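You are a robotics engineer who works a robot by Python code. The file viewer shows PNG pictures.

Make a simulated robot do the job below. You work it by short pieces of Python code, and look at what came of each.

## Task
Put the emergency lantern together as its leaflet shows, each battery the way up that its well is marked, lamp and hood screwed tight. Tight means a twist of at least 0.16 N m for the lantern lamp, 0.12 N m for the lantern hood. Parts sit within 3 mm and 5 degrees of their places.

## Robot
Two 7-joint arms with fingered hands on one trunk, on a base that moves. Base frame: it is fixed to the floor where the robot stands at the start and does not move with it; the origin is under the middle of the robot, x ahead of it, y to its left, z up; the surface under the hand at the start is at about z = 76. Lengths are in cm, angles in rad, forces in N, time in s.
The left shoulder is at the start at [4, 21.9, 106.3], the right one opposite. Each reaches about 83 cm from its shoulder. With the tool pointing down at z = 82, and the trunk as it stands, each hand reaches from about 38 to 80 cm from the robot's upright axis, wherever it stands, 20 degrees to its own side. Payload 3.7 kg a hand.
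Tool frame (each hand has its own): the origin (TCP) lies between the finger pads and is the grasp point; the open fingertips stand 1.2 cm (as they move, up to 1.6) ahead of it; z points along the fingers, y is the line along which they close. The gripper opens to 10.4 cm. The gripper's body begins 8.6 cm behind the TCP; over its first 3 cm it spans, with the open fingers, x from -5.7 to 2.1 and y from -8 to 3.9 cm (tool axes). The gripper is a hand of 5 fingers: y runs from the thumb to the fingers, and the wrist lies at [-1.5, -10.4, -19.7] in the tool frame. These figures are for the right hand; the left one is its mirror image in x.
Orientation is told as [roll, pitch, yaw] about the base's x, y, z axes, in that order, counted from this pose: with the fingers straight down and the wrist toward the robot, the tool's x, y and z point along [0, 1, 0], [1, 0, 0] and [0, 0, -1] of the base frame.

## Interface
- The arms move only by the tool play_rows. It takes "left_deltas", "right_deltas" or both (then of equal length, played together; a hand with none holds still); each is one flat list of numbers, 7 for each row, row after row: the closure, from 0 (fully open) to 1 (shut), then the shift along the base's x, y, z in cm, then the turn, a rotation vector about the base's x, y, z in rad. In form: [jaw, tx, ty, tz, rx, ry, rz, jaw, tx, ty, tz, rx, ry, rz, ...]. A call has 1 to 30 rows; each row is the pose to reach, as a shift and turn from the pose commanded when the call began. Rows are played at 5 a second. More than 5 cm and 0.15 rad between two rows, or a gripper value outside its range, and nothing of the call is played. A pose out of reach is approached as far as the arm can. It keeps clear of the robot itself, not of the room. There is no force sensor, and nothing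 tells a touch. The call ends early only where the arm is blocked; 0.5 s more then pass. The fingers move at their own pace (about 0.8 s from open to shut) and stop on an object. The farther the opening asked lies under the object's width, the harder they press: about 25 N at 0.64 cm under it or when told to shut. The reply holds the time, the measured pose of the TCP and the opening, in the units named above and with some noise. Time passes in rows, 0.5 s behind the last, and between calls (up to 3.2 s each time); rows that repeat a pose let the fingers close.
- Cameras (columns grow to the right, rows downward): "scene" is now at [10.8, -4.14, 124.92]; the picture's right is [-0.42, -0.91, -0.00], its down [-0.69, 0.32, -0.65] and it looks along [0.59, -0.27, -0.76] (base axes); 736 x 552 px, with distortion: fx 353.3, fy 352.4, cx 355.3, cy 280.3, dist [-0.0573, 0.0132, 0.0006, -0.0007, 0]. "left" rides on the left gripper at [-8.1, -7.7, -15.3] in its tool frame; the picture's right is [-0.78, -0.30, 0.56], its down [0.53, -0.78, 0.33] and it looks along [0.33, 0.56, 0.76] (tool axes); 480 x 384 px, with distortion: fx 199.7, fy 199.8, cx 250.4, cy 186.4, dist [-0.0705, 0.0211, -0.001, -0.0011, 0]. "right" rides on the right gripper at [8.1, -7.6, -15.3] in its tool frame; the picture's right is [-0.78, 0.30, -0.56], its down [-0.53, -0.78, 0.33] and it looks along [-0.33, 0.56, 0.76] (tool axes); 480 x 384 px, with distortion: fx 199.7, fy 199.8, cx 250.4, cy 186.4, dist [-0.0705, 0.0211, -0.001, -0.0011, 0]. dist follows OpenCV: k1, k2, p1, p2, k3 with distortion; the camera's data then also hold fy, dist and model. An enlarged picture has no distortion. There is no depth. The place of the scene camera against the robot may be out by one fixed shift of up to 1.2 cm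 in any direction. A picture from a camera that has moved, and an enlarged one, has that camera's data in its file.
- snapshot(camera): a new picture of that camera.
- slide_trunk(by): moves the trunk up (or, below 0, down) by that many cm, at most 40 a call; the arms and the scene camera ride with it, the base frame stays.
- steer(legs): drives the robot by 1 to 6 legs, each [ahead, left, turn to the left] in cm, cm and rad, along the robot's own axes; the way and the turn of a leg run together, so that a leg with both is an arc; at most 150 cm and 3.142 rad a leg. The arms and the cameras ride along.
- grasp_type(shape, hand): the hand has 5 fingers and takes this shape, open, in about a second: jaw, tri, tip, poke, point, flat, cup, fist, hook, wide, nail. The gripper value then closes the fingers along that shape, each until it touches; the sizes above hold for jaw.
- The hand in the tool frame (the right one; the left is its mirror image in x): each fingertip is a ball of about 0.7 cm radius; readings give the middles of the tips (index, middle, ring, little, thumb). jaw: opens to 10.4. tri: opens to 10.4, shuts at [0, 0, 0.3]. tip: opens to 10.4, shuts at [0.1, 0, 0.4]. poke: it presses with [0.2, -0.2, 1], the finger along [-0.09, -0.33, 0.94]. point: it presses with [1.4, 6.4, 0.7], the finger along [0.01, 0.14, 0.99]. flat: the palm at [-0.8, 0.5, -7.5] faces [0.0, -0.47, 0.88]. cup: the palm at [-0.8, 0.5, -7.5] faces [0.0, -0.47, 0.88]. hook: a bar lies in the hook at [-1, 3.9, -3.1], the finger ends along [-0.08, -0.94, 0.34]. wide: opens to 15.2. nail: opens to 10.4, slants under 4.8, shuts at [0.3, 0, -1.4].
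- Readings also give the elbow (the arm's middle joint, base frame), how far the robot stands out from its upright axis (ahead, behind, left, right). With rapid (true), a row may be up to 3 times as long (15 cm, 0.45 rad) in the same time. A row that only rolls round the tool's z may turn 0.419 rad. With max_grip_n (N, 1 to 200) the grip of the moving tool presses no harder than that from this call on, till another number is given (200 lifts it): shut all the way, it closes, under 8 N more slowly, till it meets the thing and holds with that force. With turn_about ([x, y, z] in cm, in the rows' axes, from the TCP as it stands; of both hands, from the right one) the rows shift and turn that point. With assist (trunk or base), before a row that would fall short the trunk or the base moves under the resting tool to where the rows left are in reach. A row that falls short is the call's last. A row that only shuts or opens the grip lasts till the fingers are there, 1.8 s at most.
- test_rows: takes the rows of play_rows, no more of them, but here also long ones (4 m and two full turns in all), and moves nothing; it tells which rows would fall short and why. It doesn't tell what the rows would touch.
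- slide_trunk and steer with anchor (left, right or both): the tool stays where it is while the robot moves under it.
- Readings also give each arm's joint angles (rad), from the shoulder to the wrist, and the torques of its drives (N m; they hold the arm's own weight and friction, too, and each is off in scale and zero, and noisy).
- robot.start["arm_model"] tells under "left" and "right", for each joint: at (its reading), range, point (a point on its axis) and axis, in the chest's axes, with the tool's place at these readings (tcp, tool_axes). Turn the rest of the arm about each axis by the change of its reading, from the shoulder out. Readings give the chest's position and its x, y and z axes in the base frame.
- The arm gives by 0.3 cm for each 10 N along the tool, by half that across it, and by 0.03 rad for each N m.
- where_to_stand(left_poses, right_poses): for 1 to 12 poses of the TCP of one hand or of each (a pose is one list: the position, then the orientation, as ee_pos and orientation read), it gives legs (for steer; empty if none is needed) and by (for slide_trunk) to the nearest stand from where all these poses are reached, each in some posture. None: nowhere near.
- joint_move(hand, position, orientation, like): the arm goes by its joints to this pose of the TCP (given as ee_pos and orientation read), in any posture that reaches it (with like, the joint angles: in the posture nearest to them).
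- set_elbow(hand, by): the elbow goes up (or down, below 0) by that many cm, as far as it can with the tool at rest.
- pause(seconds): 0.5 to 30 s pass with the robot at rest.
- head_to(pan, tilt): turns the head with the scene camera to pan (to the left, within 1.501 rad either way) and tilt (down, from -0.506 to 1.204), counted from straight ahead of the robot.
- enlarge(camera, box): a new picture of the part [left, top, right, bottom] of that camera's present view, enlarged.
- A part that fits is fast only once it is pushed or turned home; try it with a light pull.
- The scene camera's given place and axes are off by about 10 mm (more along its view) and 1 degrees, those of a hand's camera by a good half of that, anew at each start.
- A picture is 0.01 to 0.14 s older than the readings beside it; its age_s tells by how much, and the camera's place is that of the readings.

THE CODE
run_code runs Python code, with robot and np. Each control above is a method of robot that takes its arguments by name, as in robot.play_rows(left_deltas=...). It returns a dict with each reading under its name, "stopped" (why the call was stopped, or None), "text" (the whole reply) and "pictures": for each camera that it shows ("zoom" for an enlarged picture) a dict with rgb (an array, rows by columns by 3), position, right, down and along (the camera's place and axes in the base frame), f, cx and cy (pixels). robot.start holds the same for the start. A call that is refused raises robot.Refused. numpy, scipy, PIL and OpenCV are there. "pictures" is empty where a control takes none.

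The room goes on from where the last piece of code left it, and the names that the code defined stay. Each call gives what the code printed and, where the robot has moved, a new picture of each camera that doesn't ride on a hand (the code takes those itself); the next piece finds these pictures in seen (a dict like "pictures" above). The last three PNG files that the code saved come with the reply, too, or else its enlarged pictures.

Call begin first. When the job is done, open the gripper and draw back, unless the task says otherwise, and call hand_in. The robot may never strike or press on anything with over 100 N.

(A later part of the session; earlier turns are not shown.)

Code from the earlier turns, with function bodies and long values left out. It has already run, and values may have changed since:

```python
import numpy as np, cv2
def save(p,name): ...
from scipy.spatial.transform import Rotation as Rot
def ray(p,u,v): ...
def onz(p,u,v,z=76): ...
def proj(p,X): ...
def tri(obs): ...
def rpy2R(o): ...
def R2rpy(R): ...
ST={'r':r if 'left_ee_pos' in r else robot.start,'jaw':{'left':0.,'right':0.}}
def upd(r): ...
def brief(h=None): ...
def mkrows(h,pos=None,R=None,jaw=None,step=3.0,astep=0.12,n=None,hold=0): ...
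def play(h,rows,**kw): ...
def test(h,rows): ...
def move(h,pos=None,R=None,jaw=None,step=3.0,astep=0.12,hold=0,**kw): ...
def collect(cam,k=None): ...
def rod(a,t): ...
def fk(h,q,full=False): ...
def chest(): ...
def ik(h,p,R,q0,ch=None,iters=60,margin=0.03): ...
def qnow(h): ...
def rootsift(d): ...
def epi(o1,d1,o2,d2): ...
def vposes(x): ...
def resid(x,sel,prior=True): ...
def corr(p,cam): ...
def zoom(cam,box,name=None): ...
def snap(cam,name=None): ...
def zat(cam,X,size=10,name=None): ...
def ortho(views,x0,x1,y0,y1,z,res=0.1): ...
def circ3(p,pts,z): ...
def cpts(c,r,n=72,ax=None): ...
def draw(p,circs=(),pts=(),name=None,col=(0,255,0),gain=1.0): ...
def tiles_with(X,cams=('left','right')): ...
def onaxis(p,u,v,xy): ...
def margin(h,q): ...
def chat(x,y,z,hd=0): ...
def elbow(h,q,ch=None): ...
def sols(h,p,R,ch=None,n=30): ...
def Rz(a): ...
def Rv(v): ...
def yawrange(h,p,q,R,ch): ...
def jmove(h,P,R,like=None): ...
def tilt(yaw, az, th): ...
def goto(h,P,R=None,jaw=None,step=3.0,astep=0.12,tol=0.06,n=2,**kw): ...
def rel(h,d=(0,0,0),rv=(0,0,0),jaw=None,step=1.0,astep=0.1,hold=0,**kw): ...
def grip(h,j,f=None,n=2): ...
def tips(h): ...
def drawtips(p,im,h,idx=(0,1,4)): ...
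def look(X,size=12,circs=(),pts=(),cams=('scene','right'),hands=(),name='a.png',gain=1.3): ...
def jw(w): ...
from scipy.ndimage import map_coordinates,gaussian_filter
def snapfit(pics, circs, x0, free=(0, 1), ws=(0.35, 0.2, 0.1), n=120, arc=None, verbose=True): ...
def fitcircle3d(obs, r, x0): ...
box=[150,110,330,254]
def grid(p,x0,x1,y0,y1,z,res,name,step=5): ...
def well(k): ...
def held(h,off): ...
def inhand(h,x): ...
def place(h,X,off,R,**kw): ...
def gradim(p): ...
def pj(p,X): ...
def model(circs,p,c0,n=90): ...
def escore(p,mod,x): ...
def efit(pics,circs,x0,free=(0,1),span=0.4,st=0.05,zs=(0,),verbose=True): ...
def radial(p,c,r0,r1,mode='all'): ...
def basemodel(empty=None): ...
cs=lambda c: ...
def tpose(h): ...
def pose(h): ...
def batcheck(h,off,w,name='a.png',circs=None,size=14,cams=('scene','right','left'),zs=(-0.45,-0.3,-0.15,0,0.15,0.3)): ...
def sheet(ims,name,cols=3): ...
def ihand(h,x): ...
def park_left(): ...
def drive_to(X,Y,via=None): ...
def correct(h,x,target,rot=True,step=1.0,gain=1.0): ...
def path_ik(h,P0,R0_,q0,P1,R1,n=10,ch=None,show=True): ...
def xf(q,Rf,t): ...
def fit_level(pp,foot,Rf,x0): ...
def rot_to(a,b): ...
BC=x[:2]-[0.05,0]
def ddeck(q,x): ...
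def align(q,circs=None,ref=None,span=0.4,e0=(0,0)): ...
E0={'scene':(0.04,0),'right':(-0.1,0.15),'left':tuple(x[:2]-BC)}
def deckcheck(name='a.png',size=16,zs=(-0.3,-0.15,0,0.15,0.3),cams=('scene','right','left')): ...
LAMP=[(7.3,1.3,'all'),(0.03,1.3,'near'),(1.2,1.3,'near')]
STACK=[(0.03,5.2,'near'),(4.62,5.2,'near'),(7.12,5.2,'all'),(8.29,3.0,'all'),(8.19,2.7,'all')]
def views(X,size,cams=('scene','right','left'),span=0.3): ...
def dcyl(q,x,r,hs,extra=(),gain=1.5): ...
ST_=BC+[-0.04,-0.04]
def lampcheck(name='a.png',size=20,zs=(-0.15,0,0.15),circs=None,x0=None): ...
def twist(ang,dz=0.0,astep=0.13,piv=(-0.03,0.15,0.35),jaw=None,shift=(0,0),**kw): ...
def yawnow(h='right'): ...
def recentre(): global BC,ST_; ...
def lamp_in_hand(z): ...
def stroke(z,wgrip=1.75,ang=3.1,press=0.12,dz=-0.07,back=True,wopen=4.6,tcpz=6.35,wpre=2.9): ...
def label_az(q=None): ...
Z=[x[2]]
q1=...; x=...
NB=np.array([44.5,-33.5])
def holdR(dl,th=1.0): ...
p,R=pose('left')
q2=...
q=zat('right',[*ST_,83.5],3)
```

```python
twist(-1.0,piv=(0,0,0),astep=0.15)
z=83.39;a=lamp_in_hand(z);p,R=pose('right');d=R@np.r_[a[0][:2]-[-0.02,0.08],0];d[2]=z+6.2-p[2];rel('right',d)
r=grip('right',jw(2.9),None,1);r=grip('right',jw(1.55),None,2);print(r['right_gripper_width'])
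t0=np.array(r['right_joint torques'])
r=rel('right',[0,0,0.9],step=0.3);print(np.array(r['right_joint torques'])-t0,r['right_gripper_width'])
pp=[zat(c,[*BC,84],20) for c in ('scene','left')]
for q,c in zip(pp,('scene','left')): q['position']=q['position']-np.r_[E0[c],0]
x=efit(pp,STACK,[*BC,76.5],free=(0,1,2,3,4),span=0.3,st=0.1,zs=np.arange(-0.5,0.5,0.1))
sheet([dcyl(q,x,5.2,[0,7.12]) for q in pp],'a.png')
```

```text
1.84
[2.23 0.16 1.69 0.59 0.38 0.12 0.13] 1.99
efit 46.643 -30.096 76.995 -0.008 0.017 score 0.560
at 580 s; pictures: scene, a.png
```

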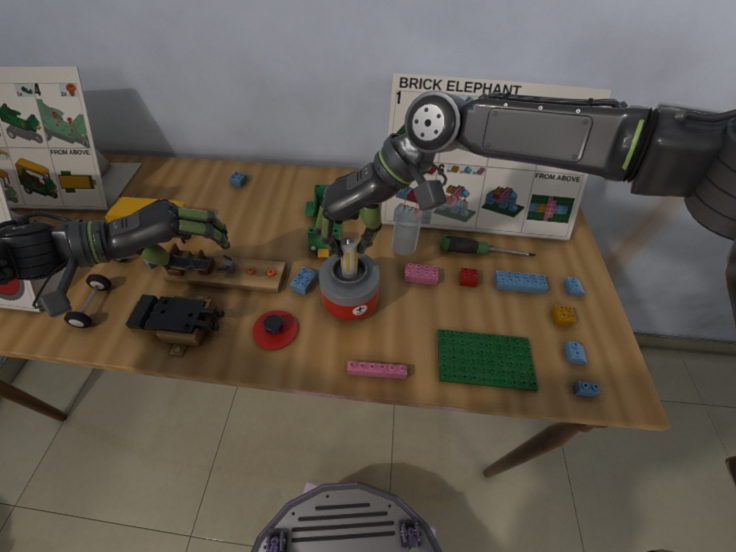

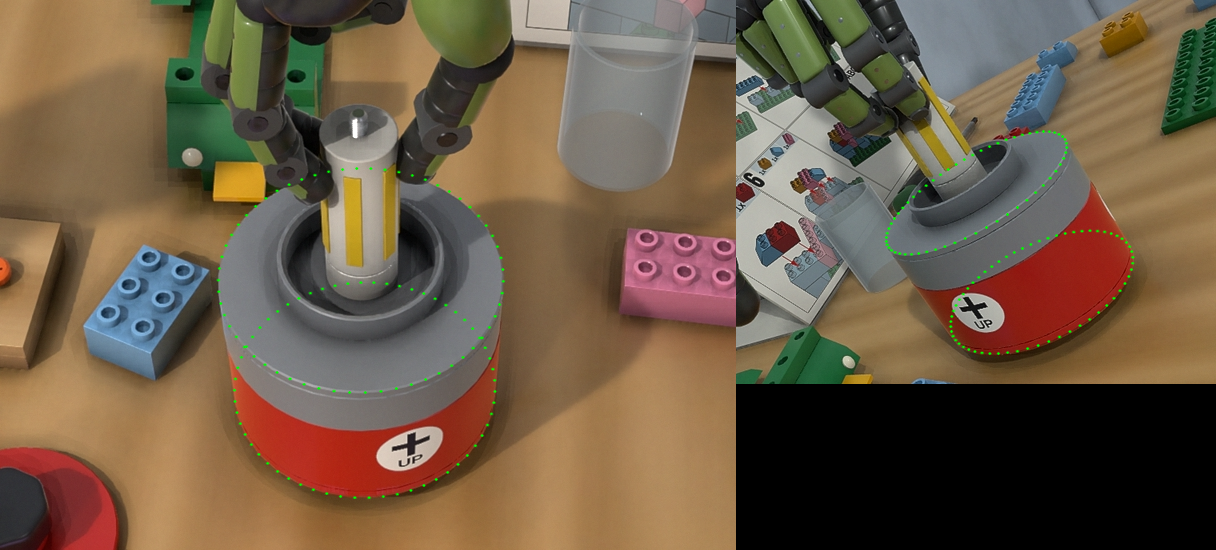

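```python
d=NB-x[:2];rel('right',[*d,0],step=0.6);rel('right',[0,0,-0.95],step=0.2);grip('right',jw(4.6))
q=zat('scene',[*NB,81],15);xx=efit([q],STACK,[*NB,76],span=0.6,st=0.06);dd=xx[:2]-[0.05,0.03]-BC;BC=BC+dd;ST_=BC+[-0.06,-0.03]
x=lampcheck(zs=(-0.075,0),x0=np.r_[ST_,83.39],name='b.png');print(label_az())
upd(robot.grasp_type(shape='wide',hand='left'));ST['jaw']['left']=0
Rh=holdR(0.05);PH=np.r_[BC,80.4]-0.3*np.r_[Rh[:2,2],0]
print(test('left',mkrows('left',PH+[0,13,8],Rh))[:200])
move('left',PH+[0,13,8],Rh,jaw=0.13,step=2,astep=0.1);brief('left');print(ST['r']['left_elbow']);print(tips('left'))
snap('left','a.png');
```

```text
efit 44.605 -33.528 76.000 0.000 0.000 score 0.526
efit 44.559 -33.594 83.338 -0.003 0.001 score 0.527
foot err [ 0.06 -0.01] top err [0.04 0.  ] z 83.338 {'scene': array([0.05, 0.04]), 'right': array([-0.17,  0.31]), 'left': array([-0.  , -0.35])}
[183.2 211.8]
every row is in reach
left fingertips at the last pose, as now bent (base frame): [[52.6, -19.1, 89.8], [52.4, -18.5, 88.2], [52.1, -17.3, 86.8], [51.3, -14.9, 86.3], [36.2, -19.5, 89.2]]
left t 588.5 pos [44.55, -20.44, 88.56] rpy [-0.995, -0.003, 0.054] w 13.22 q [0.815, 0.944, -1.204, 2.016, 0.613, -0.438, 1.71] stopped None
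[15.7, 19.78, 101.13]
[[ 51.83 -19.79  89.54]
 [ 51.85 -18.97  88.08]
 [ 51.87 -17.71  86.89]
 [ 51.28 -15.09  86.67]
 [ 37.05 -20.26  89.08]]
at 589 s; pictures: scene, b.png, a.png
```

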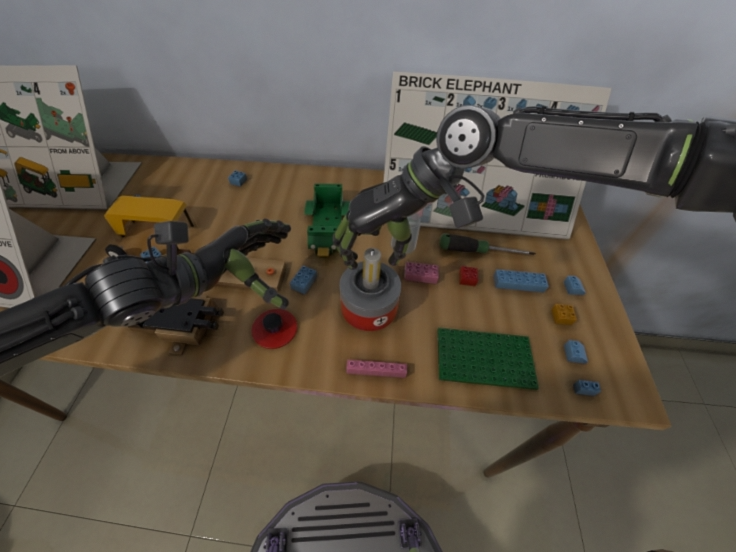

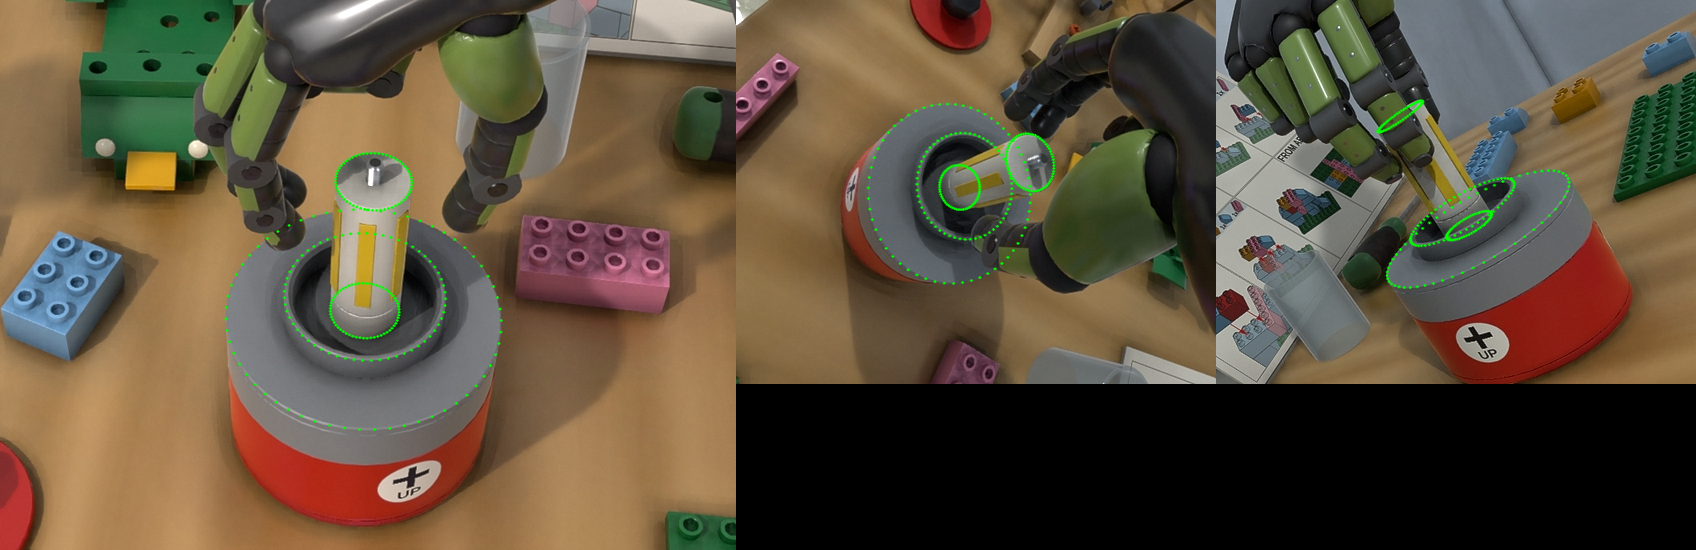

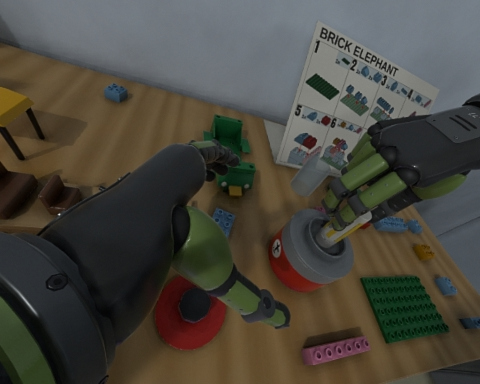

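```python
move('left',PH-6*Rh[:,2]+[0,0,1],Rh,step=1.5);goto('left',PH-1.5*Rh[:,2],Rh,step=0.8,n=1);brief('left');print(tips('left'))
pp=[zat(c,[BC[0],BC[1]+5,82],27) for c in ('scene','right','left')]
sheet([drawtips(q,draw(q,gain=1.4),'left',range(5)) for q in pp],'a.png')
```

```text
left t 593.0 pos [44.46, -32.05, 81.14] rpy [-1.001, -0.001, 0.053] w 13.22 q [0.6, 0.525, -1.131, 1.794, 0.269, -0.538, 1.747] stopped None
[[ 51.77 -31.53  82.06]
 [ 51.79 -30.72  80.6 ]
 [ 51.81 -29.47  79.4 ]
 [ 51.22 -26.85  79.16]
 [ 37.   -32.    81.63]]
at 593 s; pictures: scene, a.png
```

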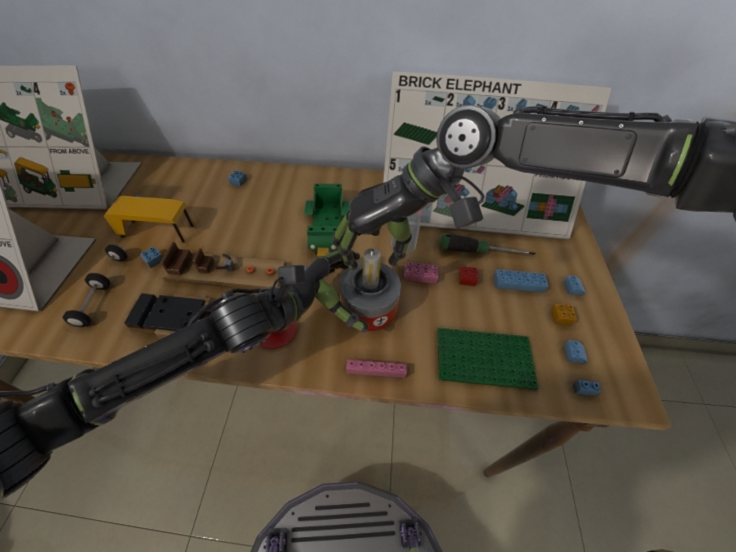

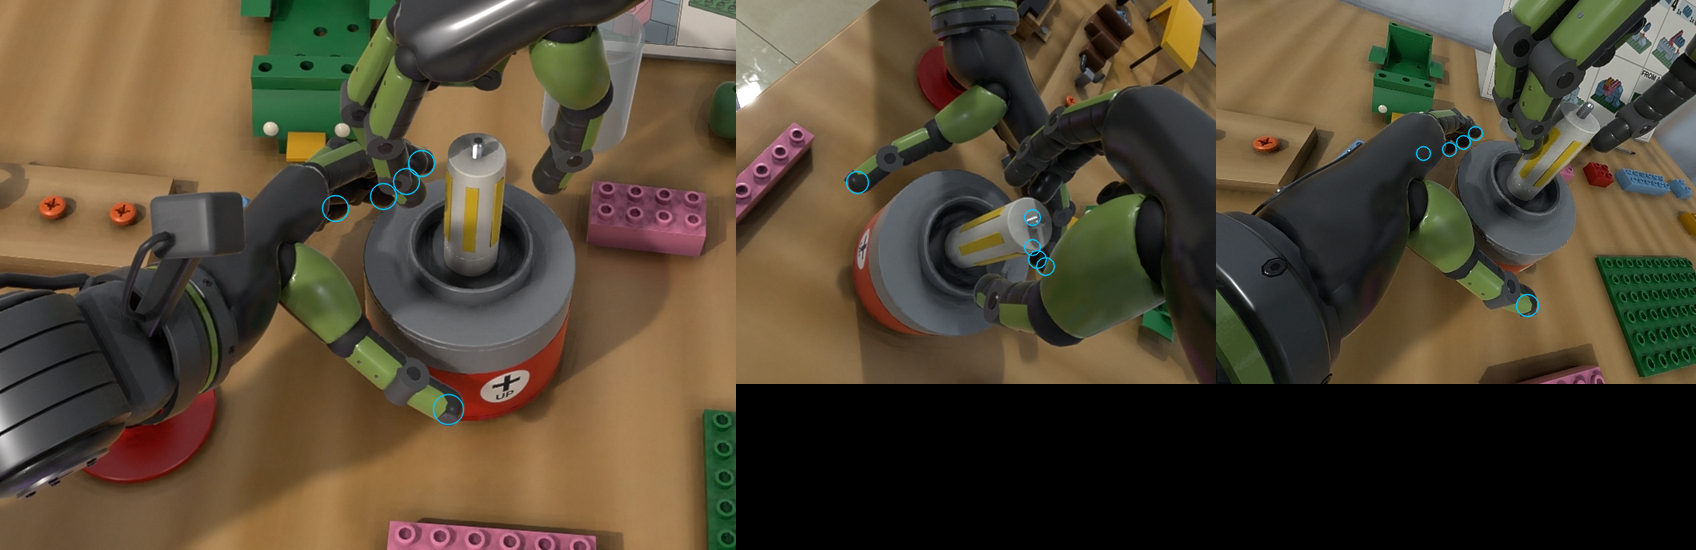

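```python
goto('left',PH+[-0.05,-0.2,-0.25],Rh,step=0.6,n=1)
r=grip('left',0.27,None,1);r=grip('left',0.37,None,3);print(r['left_gripper_width'],r['left_fingertips']);print(tips('left'))
pp=[zat(c,[BC[0],BC[1]+3,82],22) for c in ('scene','right','left')]
sheet([drawtips(q,draw(q,gain=1.4),'left',range(5)) for q in pp],'a.png')
xx=efit([pp[0]],STACK,[*BC,76],free=(0,1,2,3,4),span=0.5,st=0.06);print(label_az())
```

```text
10.41 [[-0.51, 5.87, 0.39], [1.17, 5.61, 0.22], [2.73, 5.43, 0.01], [4.34, 5.42, -1.78], [-0.05, -5.96, 0.11]]
[[ 50.14 -33.89  80.31]
 [ 49.83 -32.86  78.99]
 [ 49.59 -31.85  77.79]
 [ 49.48 -29.48  77.39]
 [ 38.3  -33.9   80.17]]
efit 44.404 -34.169 75.728 -0.008 -0.004 score 0.541
[]
at 597 s; pictures: scene, a.png
```

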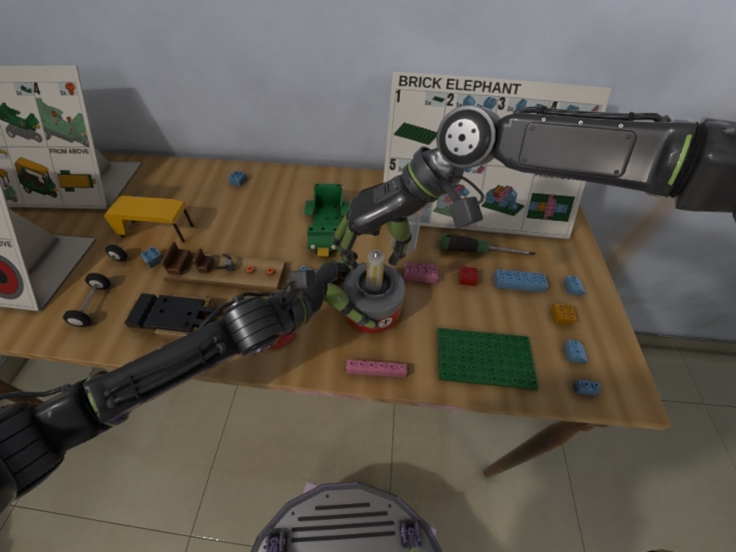

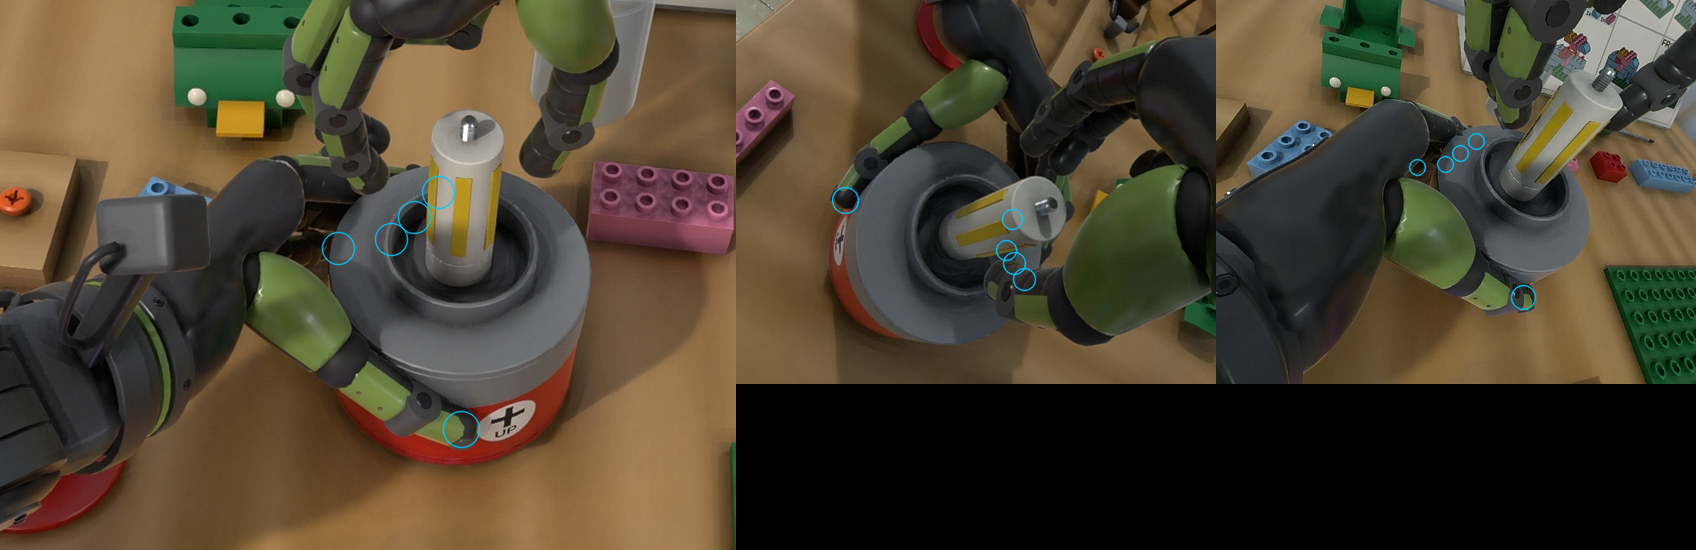

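```python
STACK2=[(4.62,5.2,'near'),(7.12,5.2,'all'),(8.29,3.0,'all'),(8.19,2.7,'all')]
q=zat('scene',[44.2,-34.2,83],18);xx=efit([q],STACK2,[44.2,-34.15,76],span=0.4);BC=xx[:2]-[0.05,0.03];ST_=BC+[-0.02,-0.03]
def strip_phase(q,c,z0=85.6,z1=87.4,N=6):
    v=q['position'][:2]-c;a0=np.arctan2(v[1],v[0]);a=a0+np.radians(np.arange(-60,60,1.0));im=np.asarray(q['rgb']).astype(float);out=[]
    for z in np.arange(z0,z1,0.2):
        uv=pj(q,np.c_[c[0]+1.33*np.cos(a),c[1]+1.33*np.sin(a),np.full(len(a),z)])
        rr,b=[map_coordinates(im[...,k],[uv[:,1],uv[:,0]],order=1) for k in (0,2)];out.append(b<0.55*rr)
    s=np.mean(out,0);zc=(s*np.exp(1j*N*a)).sum();return np.degrees(np.angle(zc))/N,abs(zc)/max(s.sum(),1)
def lampstate(z=83.36):
    q=zat('scene',[*BC,84],16);x=efit([q],LAMP,[*ST_,z],span=0.3,st=0.06,verbose=False);ph=strip_phase(q,x[:2]);return x[:2],ph,q
def torq(h='right',n=4):
    T=[]
    for i in range(n): T.append(upd(robot.pause(seconds=0.5))[h+'_joint torques'])
    return np.mean(T,0)
def label2(q):
    a=np.radians(np.arange(170,250,0.25));im=np.asarray(q['rgb']).astype(float);out=[]
    for z in np.arange(77.6,80.0,0.2):
        uv=pj(q,np.c_[BC[0]+5.2*np.cos(a),BC[1]+5.2*np.sin(a),np.full(len(a),z)]);g=map_coordinates(im[...,1],[uv[:,1],uv[:,0]],order=1);rr=map_coordinates(im[...,0],[uv[:,1],uv[:,0]],order=1);out.append(g>0.75*rr)
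    s=np.mean(out,0)>0.15;e=np.where(np.diff(s.astype(int))!=0)[0];return np.round(np.degrees(a[e]),1)
twist(0.4,piv=(0,0,0))
def centre_on(z,tcpz=6.2):
    a=lamp_in_hand(z);p,R=pose('right');d=R@np.r_[a[0][:2]-[-0.02,0.08],0];d[2]=z+tcpz-p[2];rel('right',d,Rot.from_matrix(tilt(yawnow(),0,0)@R.T).as_rotvec());return a[0]
print(centre_on(83.36),centre_on(83.36))
print('free',torq())
r=grip('right',jw(2.9),None,1);r=grip('right',jw(1.7),None,2);print(r['right_gripper_width'],'grip',torq())
s=lampstate();print(s[:2],label2(s[2]));ims=[draw(s[2],gain=1.3)]
for k in range(3):
    r=twist(-0.35,piv=(0,0,0),astep=0.07);s=lampstate();print(round(yawnow(),2),r['right_joint torques'],torq(),s[:2],label2(s[2]),r['right_gripper_width']);ims.append(draw(s[2],gain=1.3))
sheet(ims,'a.png',2)
```

```text
efit 44.151 -34.162 76.000 0.000 0.000 score 0.533
[ 0.45 -1.19  0.35] [ 0.05 -0.01  0.35]
free [16.29 -0.05  8.42 -0.1   0.93  0.39  0.05]
2.27 grip [16.89 -0.87  9.2   0.48  1.31  0.37  0.06]
(array([ 43.86, -34.22]), (np.float64(26.346717507497065), np.float64(0.5968552828789276))) [184.8 189.5]
1.57 [16.11, -0.37, 10.35, -0.14, 1.1, 1.15, 0.17] [16.3  -1.46  9.58  0.36  1.16  1.06  0.21] (array([ 43.69, -34.27]), (np.float64(17.15019506260747), np.float64(0.5971659925893646))) [184.  187.5] 1.88
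1.22 [14.83, -1.92, 8.76, 1.24, 0.96, 1.06, 0.33] [14.65 -2.14  9.03  1.11  1.09  1.07  0.27] (array([ 44.07, -33.79]), (np.float64(-19.803836460295116), np.float64(0.5866830182923732))) [183.8 187. ] 1.8
0.87 [13.78, -3.11, 8.83, 1.39, 0.67, 1.29, 0.36] [13.58 -2.91  8.63  1.27  0.76  1.42  0.3 ] (array([ 43.86, -33.99]), (np.float64(22.567816385329284), np.float64(0.5597534014598543))) [183.5 186.5] 1.81
at 618 s; pictures: scene, a.png
```

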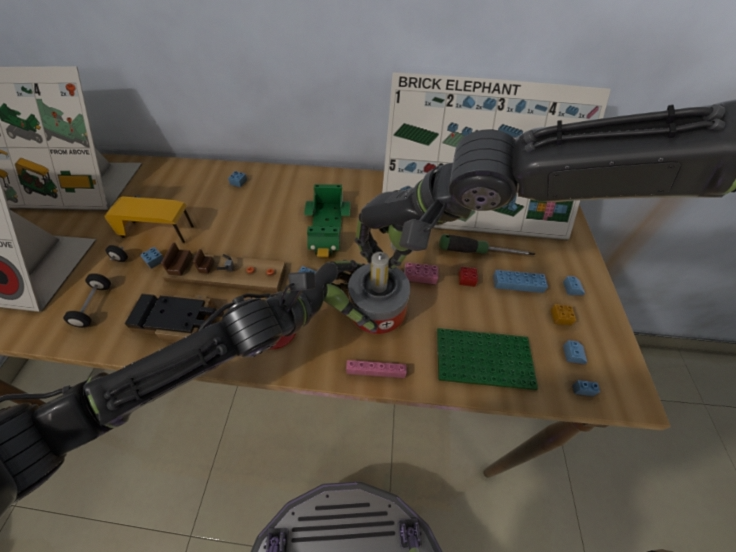

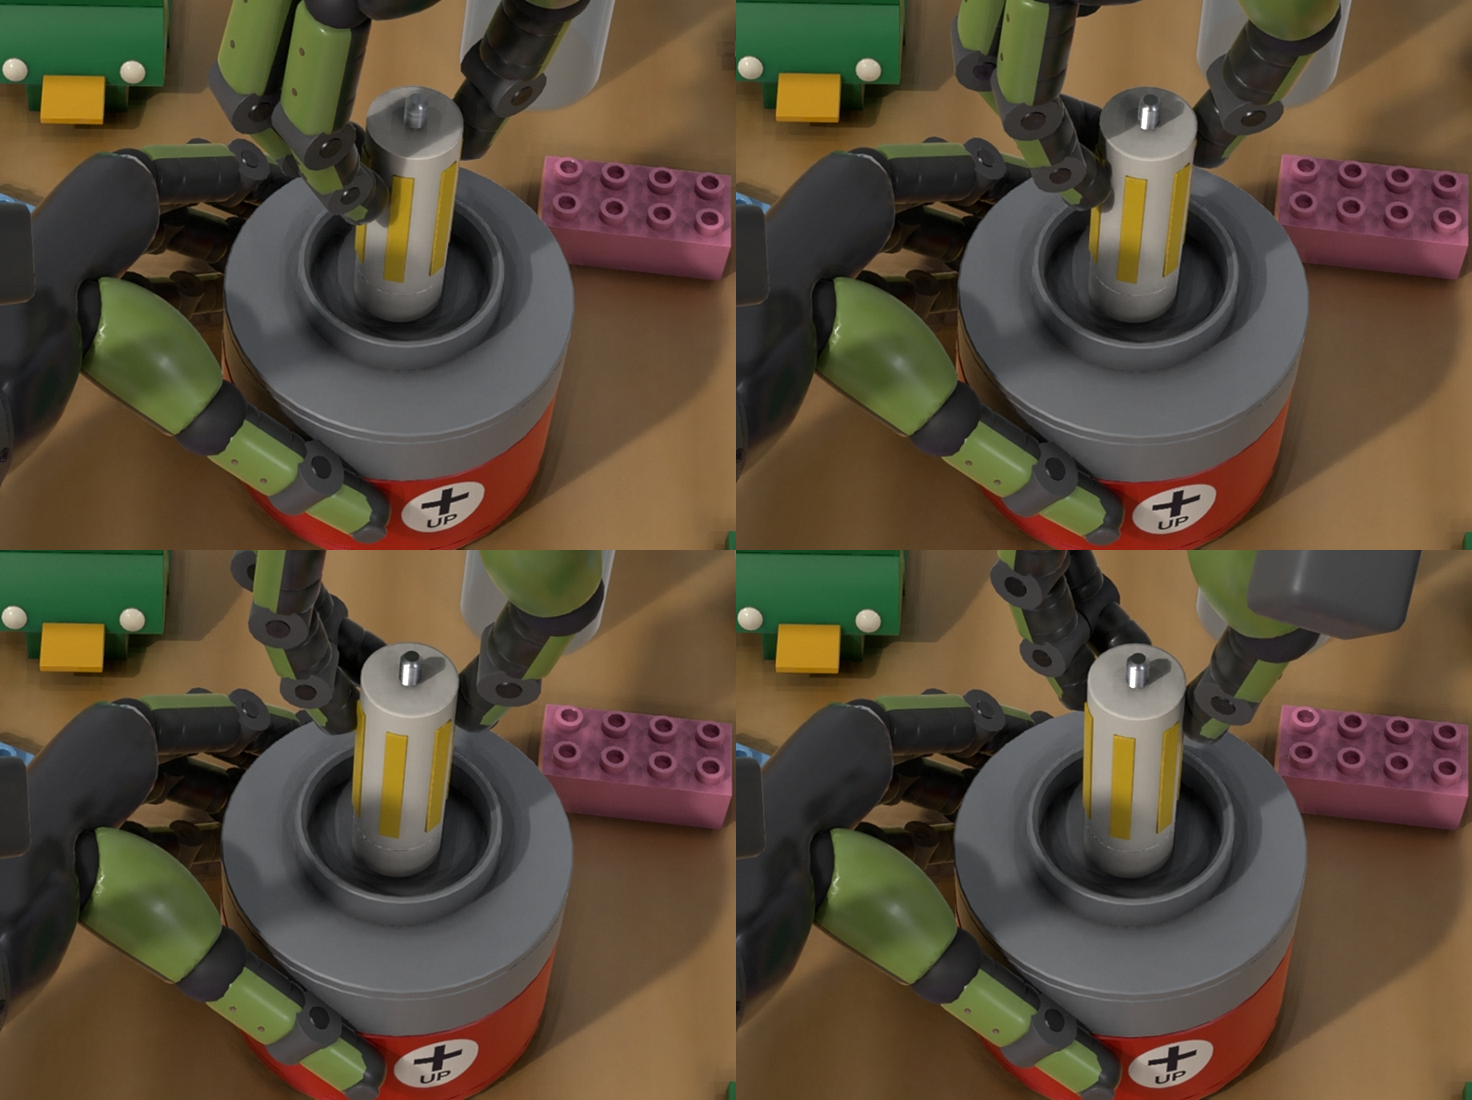

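```python
grip('right',jw(4.6));print('free',torq())
def zprof(q,c,r,mode,z0,z1,th=0.3):
    zs=np.arange(z0,z1,0.02);s=np.array([escore(q,model([(0,r,mode)],q,np.r_[c,z]),np.r_[c,z]) for z in zs]);return [(round(float(zs[i]),2),round(float(s[i]),2)) for i in range(1,len(s)-1) if s[i]>s[i-1] and s[i]>s[i+1] and s[i]>th]
ims=[]
for c in ('scene','right','left'):
    q=zat(c,[*BC,84.2],8);x=efit([q],[(8.29,3.0,'all'),(8.19,2.7,'all')],[*BC,76],span=0.7,st=0.06);cc=x[:2]
    print(c,'floor',zprof(q,cc,2.7,'far',82.6,83.8),'outer',zprof(q,cc,3.0,'near',82.6,83.8),'foot',zprof(q,cc,1.3,'near',82.7,85.4))
    ims.append(draw(q,[[*cc,83.12,2.7],[*cc,83.12,1.3]],gain=1.8))
sheet(ims,'a.png')
```

```text
free [14.52 -0.85  8.21 -0.54  0.03  0.8   0.05]
efit 44.536 -35.165 76.000 0.000 0.000 score 0.374
scene floor [(82.72, 0.31), (83.74, 0.31)] outer [(82.68, 0.33), (82.78, 0.32)] foot [(82.82, 0.43), (82.86, 0.43)]
efit 44.217 -34.839 76.000 0.000 0.000 score 0.298
right floor [(83.42, 0.32), (83.54, 0.33)] outer [] foot [(82.88, 0.34), (83.1, 0.3), (83.22, 0.3), (83.28, 0.31), (83.36, 0.31), (83.52, 0.32), (83.58, 0.32), (83.68, 0.31)]
efit 43.676 -34.585 76.000 0.000 0.000 score 0.230
left floor [] outer [] foot [(83.5, 0.41), (83.74, 0.41), (84.2, 0.5), (85.38, 0.31)]
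at 622 s; pictures: scene, a.png
```

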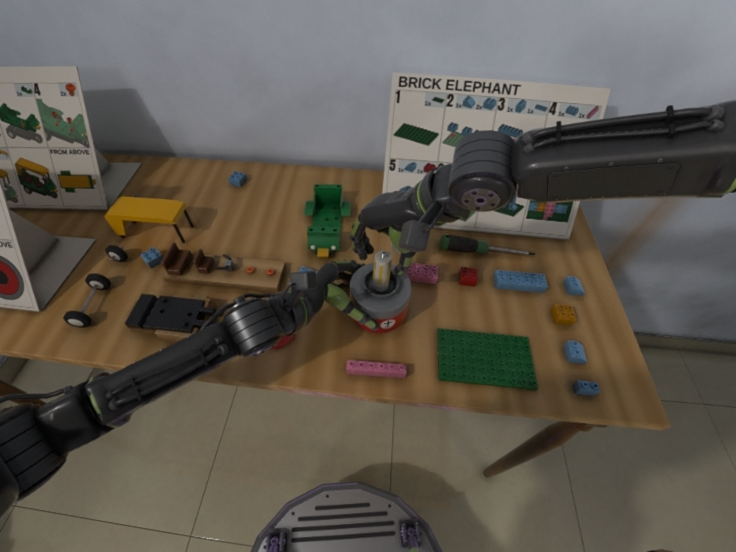

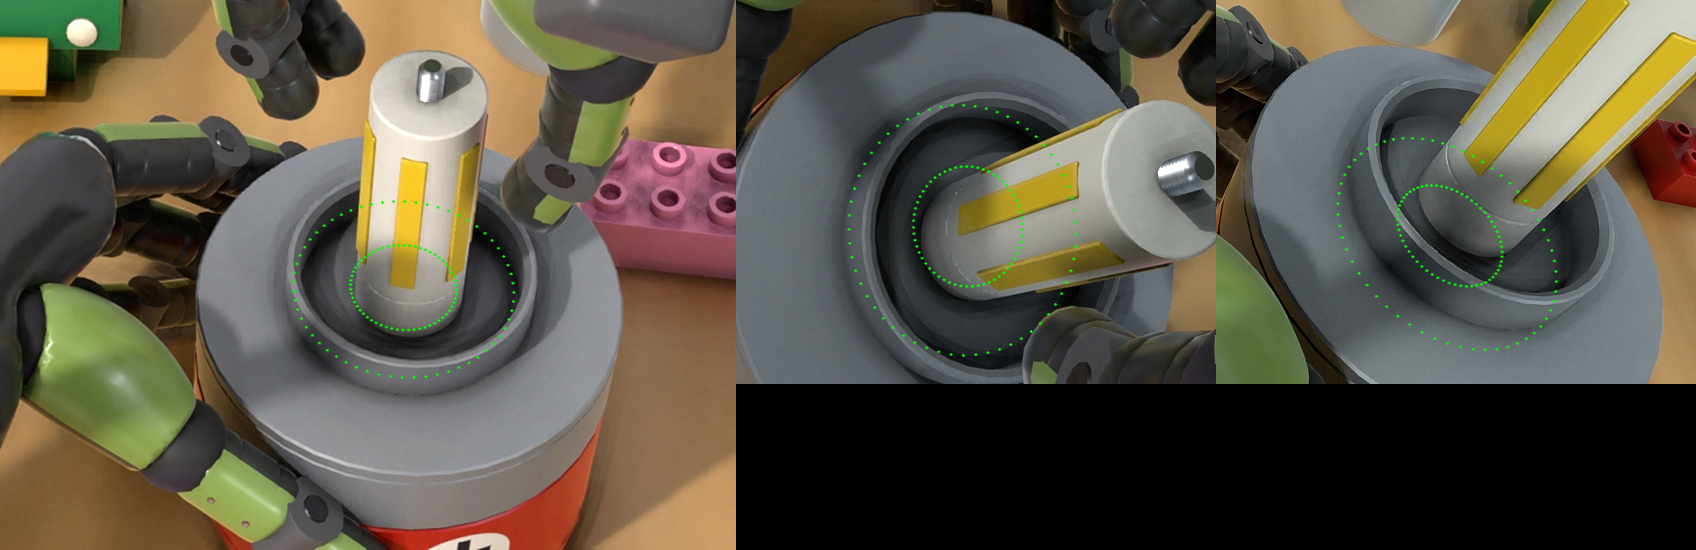

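```python
pp=[zat(c,[44.3,-35,84],20) for c in ('scene','right','left')]
best=None
for ty in (0,-0.05,-0.1):
    x=efit(pp,[(c[0]-7,c[1],c[2]) for c in STACK2]+[(7.65,1.3,'all')],[44.3,-35.2,83.2,0,ty],free=(0,1,2,3,4),span=0.4,st=0.1,zs=(-0.2,0,0.2,0.4))
sheet([dcyl(q,x,5.2,[-7,0.12]) for q in pp],'a.png');print(ST['r']['left_fingertips'],ST['r']['left_gripper_width'])
```

```text
efit 44.261 -35.247 83.094 -0.013 0.010 score 0.522
efit 44.260 -35.247 83.094 -0.013 0.010 score 0.522
efit 44.260 -35.247 83.094 -0.013 0.010 score 0.522
[[-0.6, 4.99, 0.4], [1.08, 5.01, 0.39], [2.72, 4.36, -0.07], [4.21, 4.32, -1.36], [-0.02, -6.1, 0.13]] 9.48
at 622 s; pictures: a.png
```

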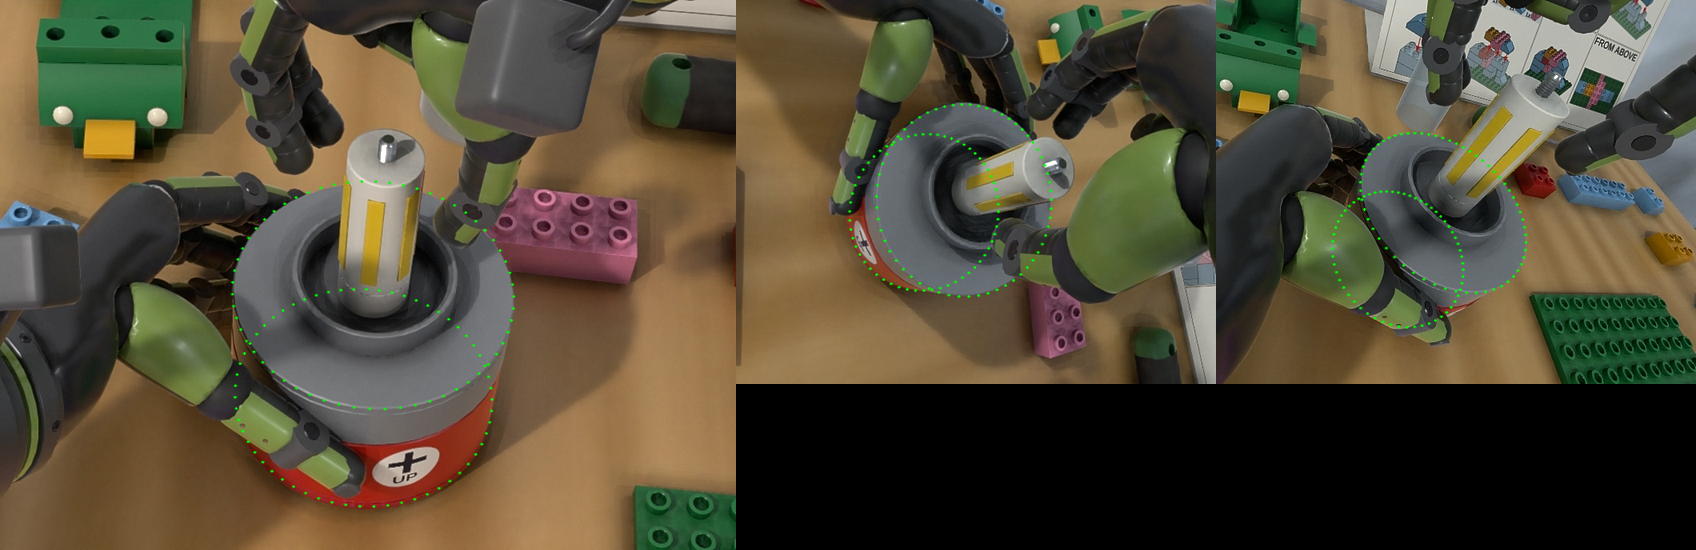

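```python
grip('left',0.13,None,2)
BC=np.array([44.28,-35.28]);ST_=BC.copy()
ims=[]
for c in ('scene','right','left'):
    q=zat(c,[*BC,83.8],7.5);x=efit([q],[(8.29,3.0,'all'),(8.19,2.7,'all')],[*BC,76],span=0.5,st=0.05);cc=x[:2]
    print(c,'floor',zprof(q,cc,2.7,'far',82.6,83.8),'outer',zprof(q,cc,3.0,'near',82.6,83.8),'foot',zprof(q,cc,1.3,'near',82.7,85.4))
    ims.append(draw(q,[[*cc,83.12,2.7],[*cc,83.12,1.3],[*cc,84.29,3.0]],gain=1.8))
sheet(ims,'a.png');sheet([draw(zat(c,[*BC,83.4],4),gain=2.4) for c in ('right','left')],'b.png')
```

```text
efit 44.286 -35.286 76.000 0.000 0.000 score 0.531
scene floor [(82.64, 0.32), (82.72, 0.32), (82.96, 0.3), (83.18, 0.42), (83.34, 0.35), (83.46, 0.34), (83.62, 0.32)] outer [(83.06, 0.38), (83.22, 0.35)] foot [(82.96, 0.33), (83.16, 0.63), (83.46, 0.43), (83.5, 0.43), (84.42, 0.33), (84.48, 0.34), (85.06, 0.42)]
efit 44.297 -35.176 76.000 0.000 0.000 score 0.416
right floor [(83.28, 0.37), (83.56, 0.3)] outer [(82.94, 0.34), (83.0, 0.35), (83.1, 0.34), (83.28, 0.4)] foot [(82.9, 0.42), (82.94, 0.42), (83.16, 0.69), (84.48, 0.33), (85.04, 0.41)]
efit 44.358 -35.311 76.000 0.000 0.000 score 0.407
left floor [] outer [(83.08, 0.38)] foot [(83.2, 0.49), (84.56, 0.39), (84.62, 0.33), (85.16, 0.37)]
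at 623 s; pictures: scene, a.png, b.png
```

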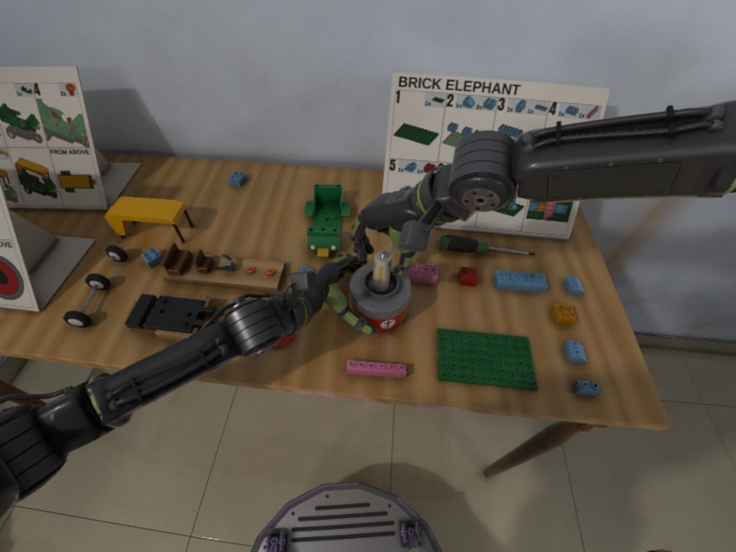

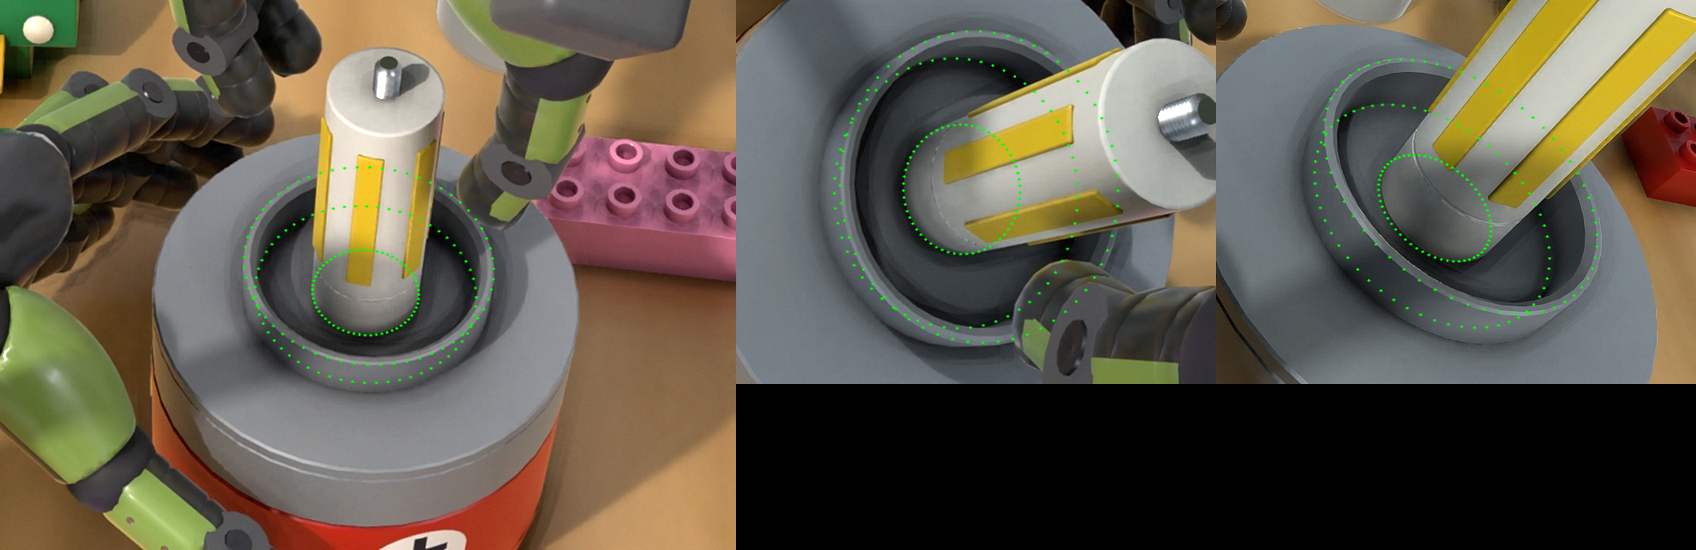

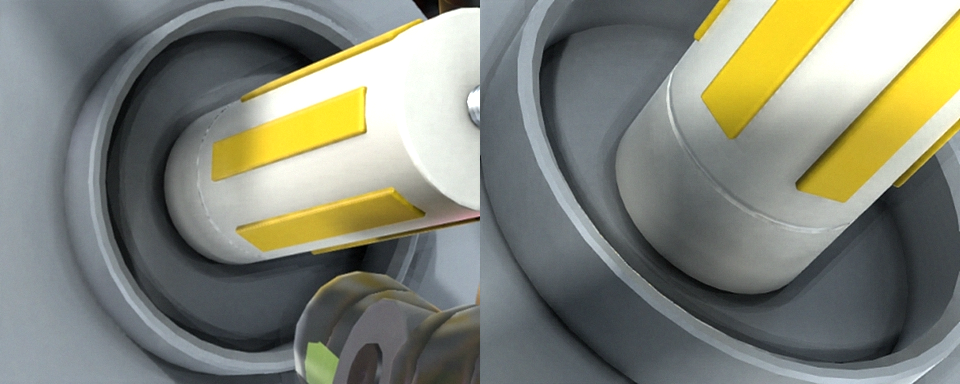

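```python
def wrench(h,dT,q=None,sig=(0.5,0.5,0.35,0.35,0.1,0.1,0.03),pri=(8,8,8,0.15,0.15,1.0),pt=None):
    q=qnow(h) if q is None else q;p,R,P,A=fk(h,q,True);c,Rc=chest()
    if pt is not None: p=Rc.T@(np.array(pt)-c)
    Jt=np.hstack([np.cross(A,(p-P)/100),A]);W=np.diag(1/np.array(sig));Hh=(W@Jt).T@(W@Jt)+np.diag(1/np.array(pri)**2)
    w=np.linalg.solve(Hh,(W@Jt).T@(W@np.array(dT)));return w,np.sqrt(np.diag(np.linalg.inv(Hh))),np.array(dT)-Jt@w
print(wrench('right',[-0.94,-2.06,0.42,1.81,0.73,0.62,0.25]))
PH=np.r_[BC[0]-0.1,BC[1]-0.55,80.15]
goto('left',PH,Rh,step=0.5,n=1)
r=grip('left',0.25,None,1);r=grip('left',0.335,None,3);print(r['left_gripper_width'],r['left_fingertips']);print(tips('left'))
def findbase(span=0.5):
    global BC,ST_
    q=zat('scene',[*BC,83],18);xx=efit([q],STACK2,[*(BC+[0.05,0.03]),76],span=span);BC=xx[:2]-[0.05,0.03];ST_=BC+[0.0,-0.02];return q
findbase(0.8);upd(robot.pause(seconds=3));findbase()
pp=[zat(c,[BC[0],BC[1]+2,82],20) for c in ('scene','right','left')]
sheet([drawtips(q,draw(q,gain=1.4),'left',range(5)) for q in pp],'a.png')
```

```text
(array([-2.85,  4.18, -0.66, -0.01,  0.04, -0.07]), array([0.9 , 0.89, 1.07, 0.13, 0.14, 0.09]), array([ 0.09, -0.27, -0.  , -0.18,  0.04, -0.01, -0.  ]))
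11.79 [[-0.51, 5.99, 0.05], [1.13, 6.3, 0.1], [2.73, 5.74, -0.06], [4.28, 5.61, -1.85], [0.03, -6.47, -0.19]]
[[ 50.16 -35.78  80.52]
 [ 50.42 -34.92  79.11]
 [ 49.8  -33.95  77.85]
 [ 49.54 -31.62  77.52]
 [ 37.69 -35.99  80.21]]
efit 44.329 -35.912 76.000 0.000 0.000 score 0.480
efit 44.137 -36.138 76.000 0.000 0.000 score 0.487
at 630 s; pictures: scene, a.png
```

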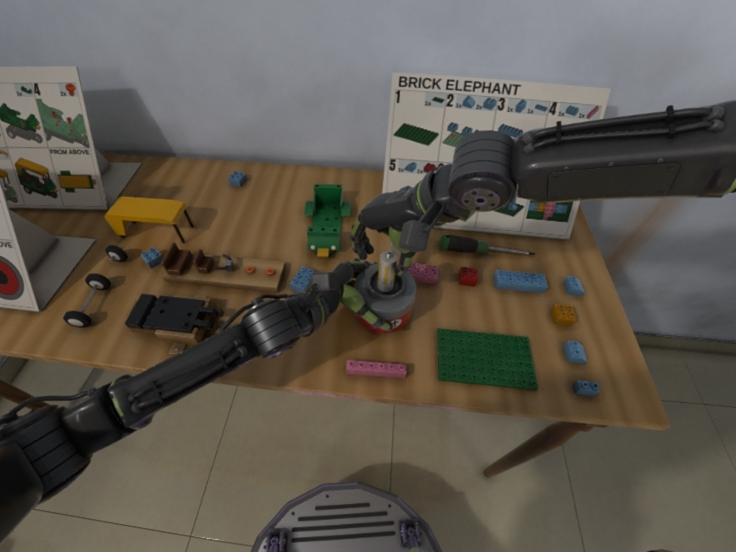

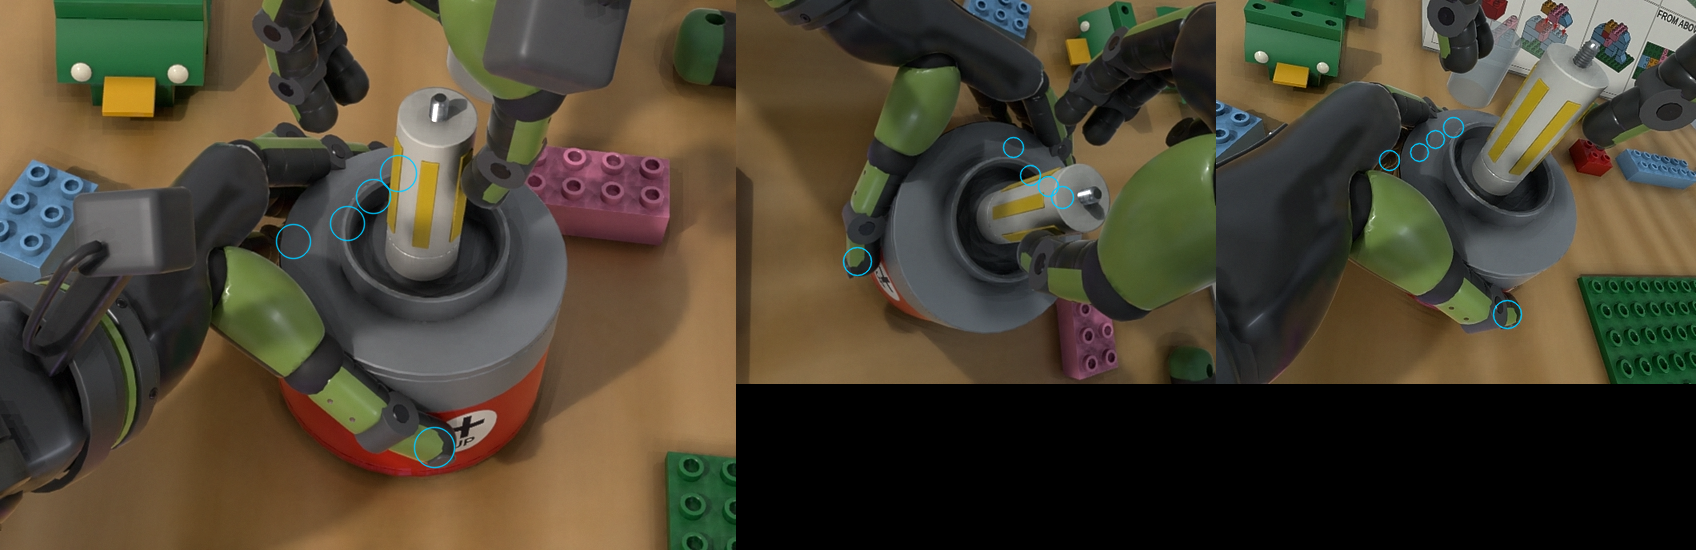

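```python
grip('left',0.1,None,2)
rel('left',-3*Rh[:,2],step=1);move('left',PH+[0,14,9],Rh,step=2)
findbase(0.6);print(centre_on(83.2,6.3),centre_on(83.2,6.3))
upd(robot.grasp_type(shape='poke',hand='left'));ST['jaw']['left']=0;print(ST['r']['left_fingertips'])
p,R=pose('left')
for az in (90,110,130):
  for th in (0.75,0.9):
    a=np.radians(az);Rp=tilt(a-np.pi,a-np.pi,th);tipw=np.r_[BC+4.2*np.array([np.cos(a),np.sin(a)]),83.85];P=tipw-Rp@np.array(ST['r']['left_fingertips'][0])
    q,ok=path_ik('left',p,R,qnow('left'),P,Rp,8,show=False);print(az,th,q,ok,elbow('left',q),P+Rp@[1.5,-10.4,-19.7],P+Rp@[-8.1,-7.7,-15.3])
for az in (90,110):
  for th in (0.6,0.8):
    a=np.radians(az);Rp=tilt(a-np.pi/2-0.7,a-np.pi,th);tipw=np.r_[BC+4.2*np.array([np.cos(a),np.sin(a)]),83.85];P=tipw-Rp@np.array(ST['r']['left_fingertips'][0])
    q,ok=path_ik('left',p,R,qnow('left'),P,Rp,8,show=False);print('mid',az,th,q,ok,elbow('left',q),P+Rp@[1.5,-10.4,-19.7],P+Rp@[-8.1,-7.7,-15.3])
draw(zat('scene',p+[0,3,2],25),name='a.png',gain=1.5);
```

```text
efit 44.136 -36.126 76.000 0.000 0.000 score 0.540
[-0.52 -0.86  0.36] [0.01 0.1  0.35]
[[-0.13, 0.34, 0.39], [0.89, -0.34, -4.45], [2.52, -0.59, -5.03], [3.89, -0.77, -5.71], [-1.03, -0.04, -3.78]]
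90 0.75 [ 1.27  0.48 -1.89  1.31  0.18  0.7   1.  ] True [ 28.34   8.53 105.45] [ 45.72 -10.4   91.23] [ 36.12 -15.38  89.85]
90 0.9 [ 1.08  0.48 -1.66  1.21  0.07  0.83  1.  ] True [ 26.33   8.43 100.7 ] [45.72 -9.54 87.93] [ 36.12 -14.67  87.31]
110 0.75 [ 0.97  0.64 -1.53  1.7   0.04  0.14  0.98] True [22.61 12.98 99.45] [ 36.81 -11.4   91.23] [ 29.49 -19.36  89.85]
110 0.9 [ 0.72  0.61 -1.27  1.62 -0.15  0.3   1.  ] True [19.03 12.09 94.51] [ 36.52 -10.59  87.93] [ 29.25 -18.69  87.31]
130 0.75 [ 0.63  0.59 -1.28  1.94 -0.33 -0.38  1.13] True [17.37 11.66 92.81] [ 28.78 -15.38  91.23] [ 24.63 -25.36  89.85]
130 0.9 [ 0.38  0.52 -1.04  1.87 -0.61 -0.16  1.2 ] True [12.06  9.82 88.54] [ 28.23 -14.72  87.93] [ 24.17 -24.82  87.31]
mid 90 0.6 [ 1.11  0.61 -1.6   1.78  0.6  -0.31  1.1 ] True [ 24.98  12.17 102.41] [ 36.92 -13.87  95.82] [ 32.8  -23.85  97.32]
mid 90 0.8 [ 0.97  0.64 -1.52  1.71  0.43 -0.07  1.23] True [22.8  12.8  99.51] [ 36.92 -11.86  91.99] [ 32.8  -21.34  95.44]
mid 110 0.6 [ 0.76  0.54 -1.31  1.98  0.07 -0.81  1.43] True [20.59 10.23 94.53] [ 29.73 -17.67  95.82] [ 29.28 -28.45  97.32]
mid 110 0.8 [ 0.55  0.55 -1.15  1.94 -0.14 -0.56  1.51] True [15.95 10.52 91.02] [ 29.04 -15.77  91.99] [ 28.42 -26.09  95.44]
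at 637 s; pictures: scene, a.png
```

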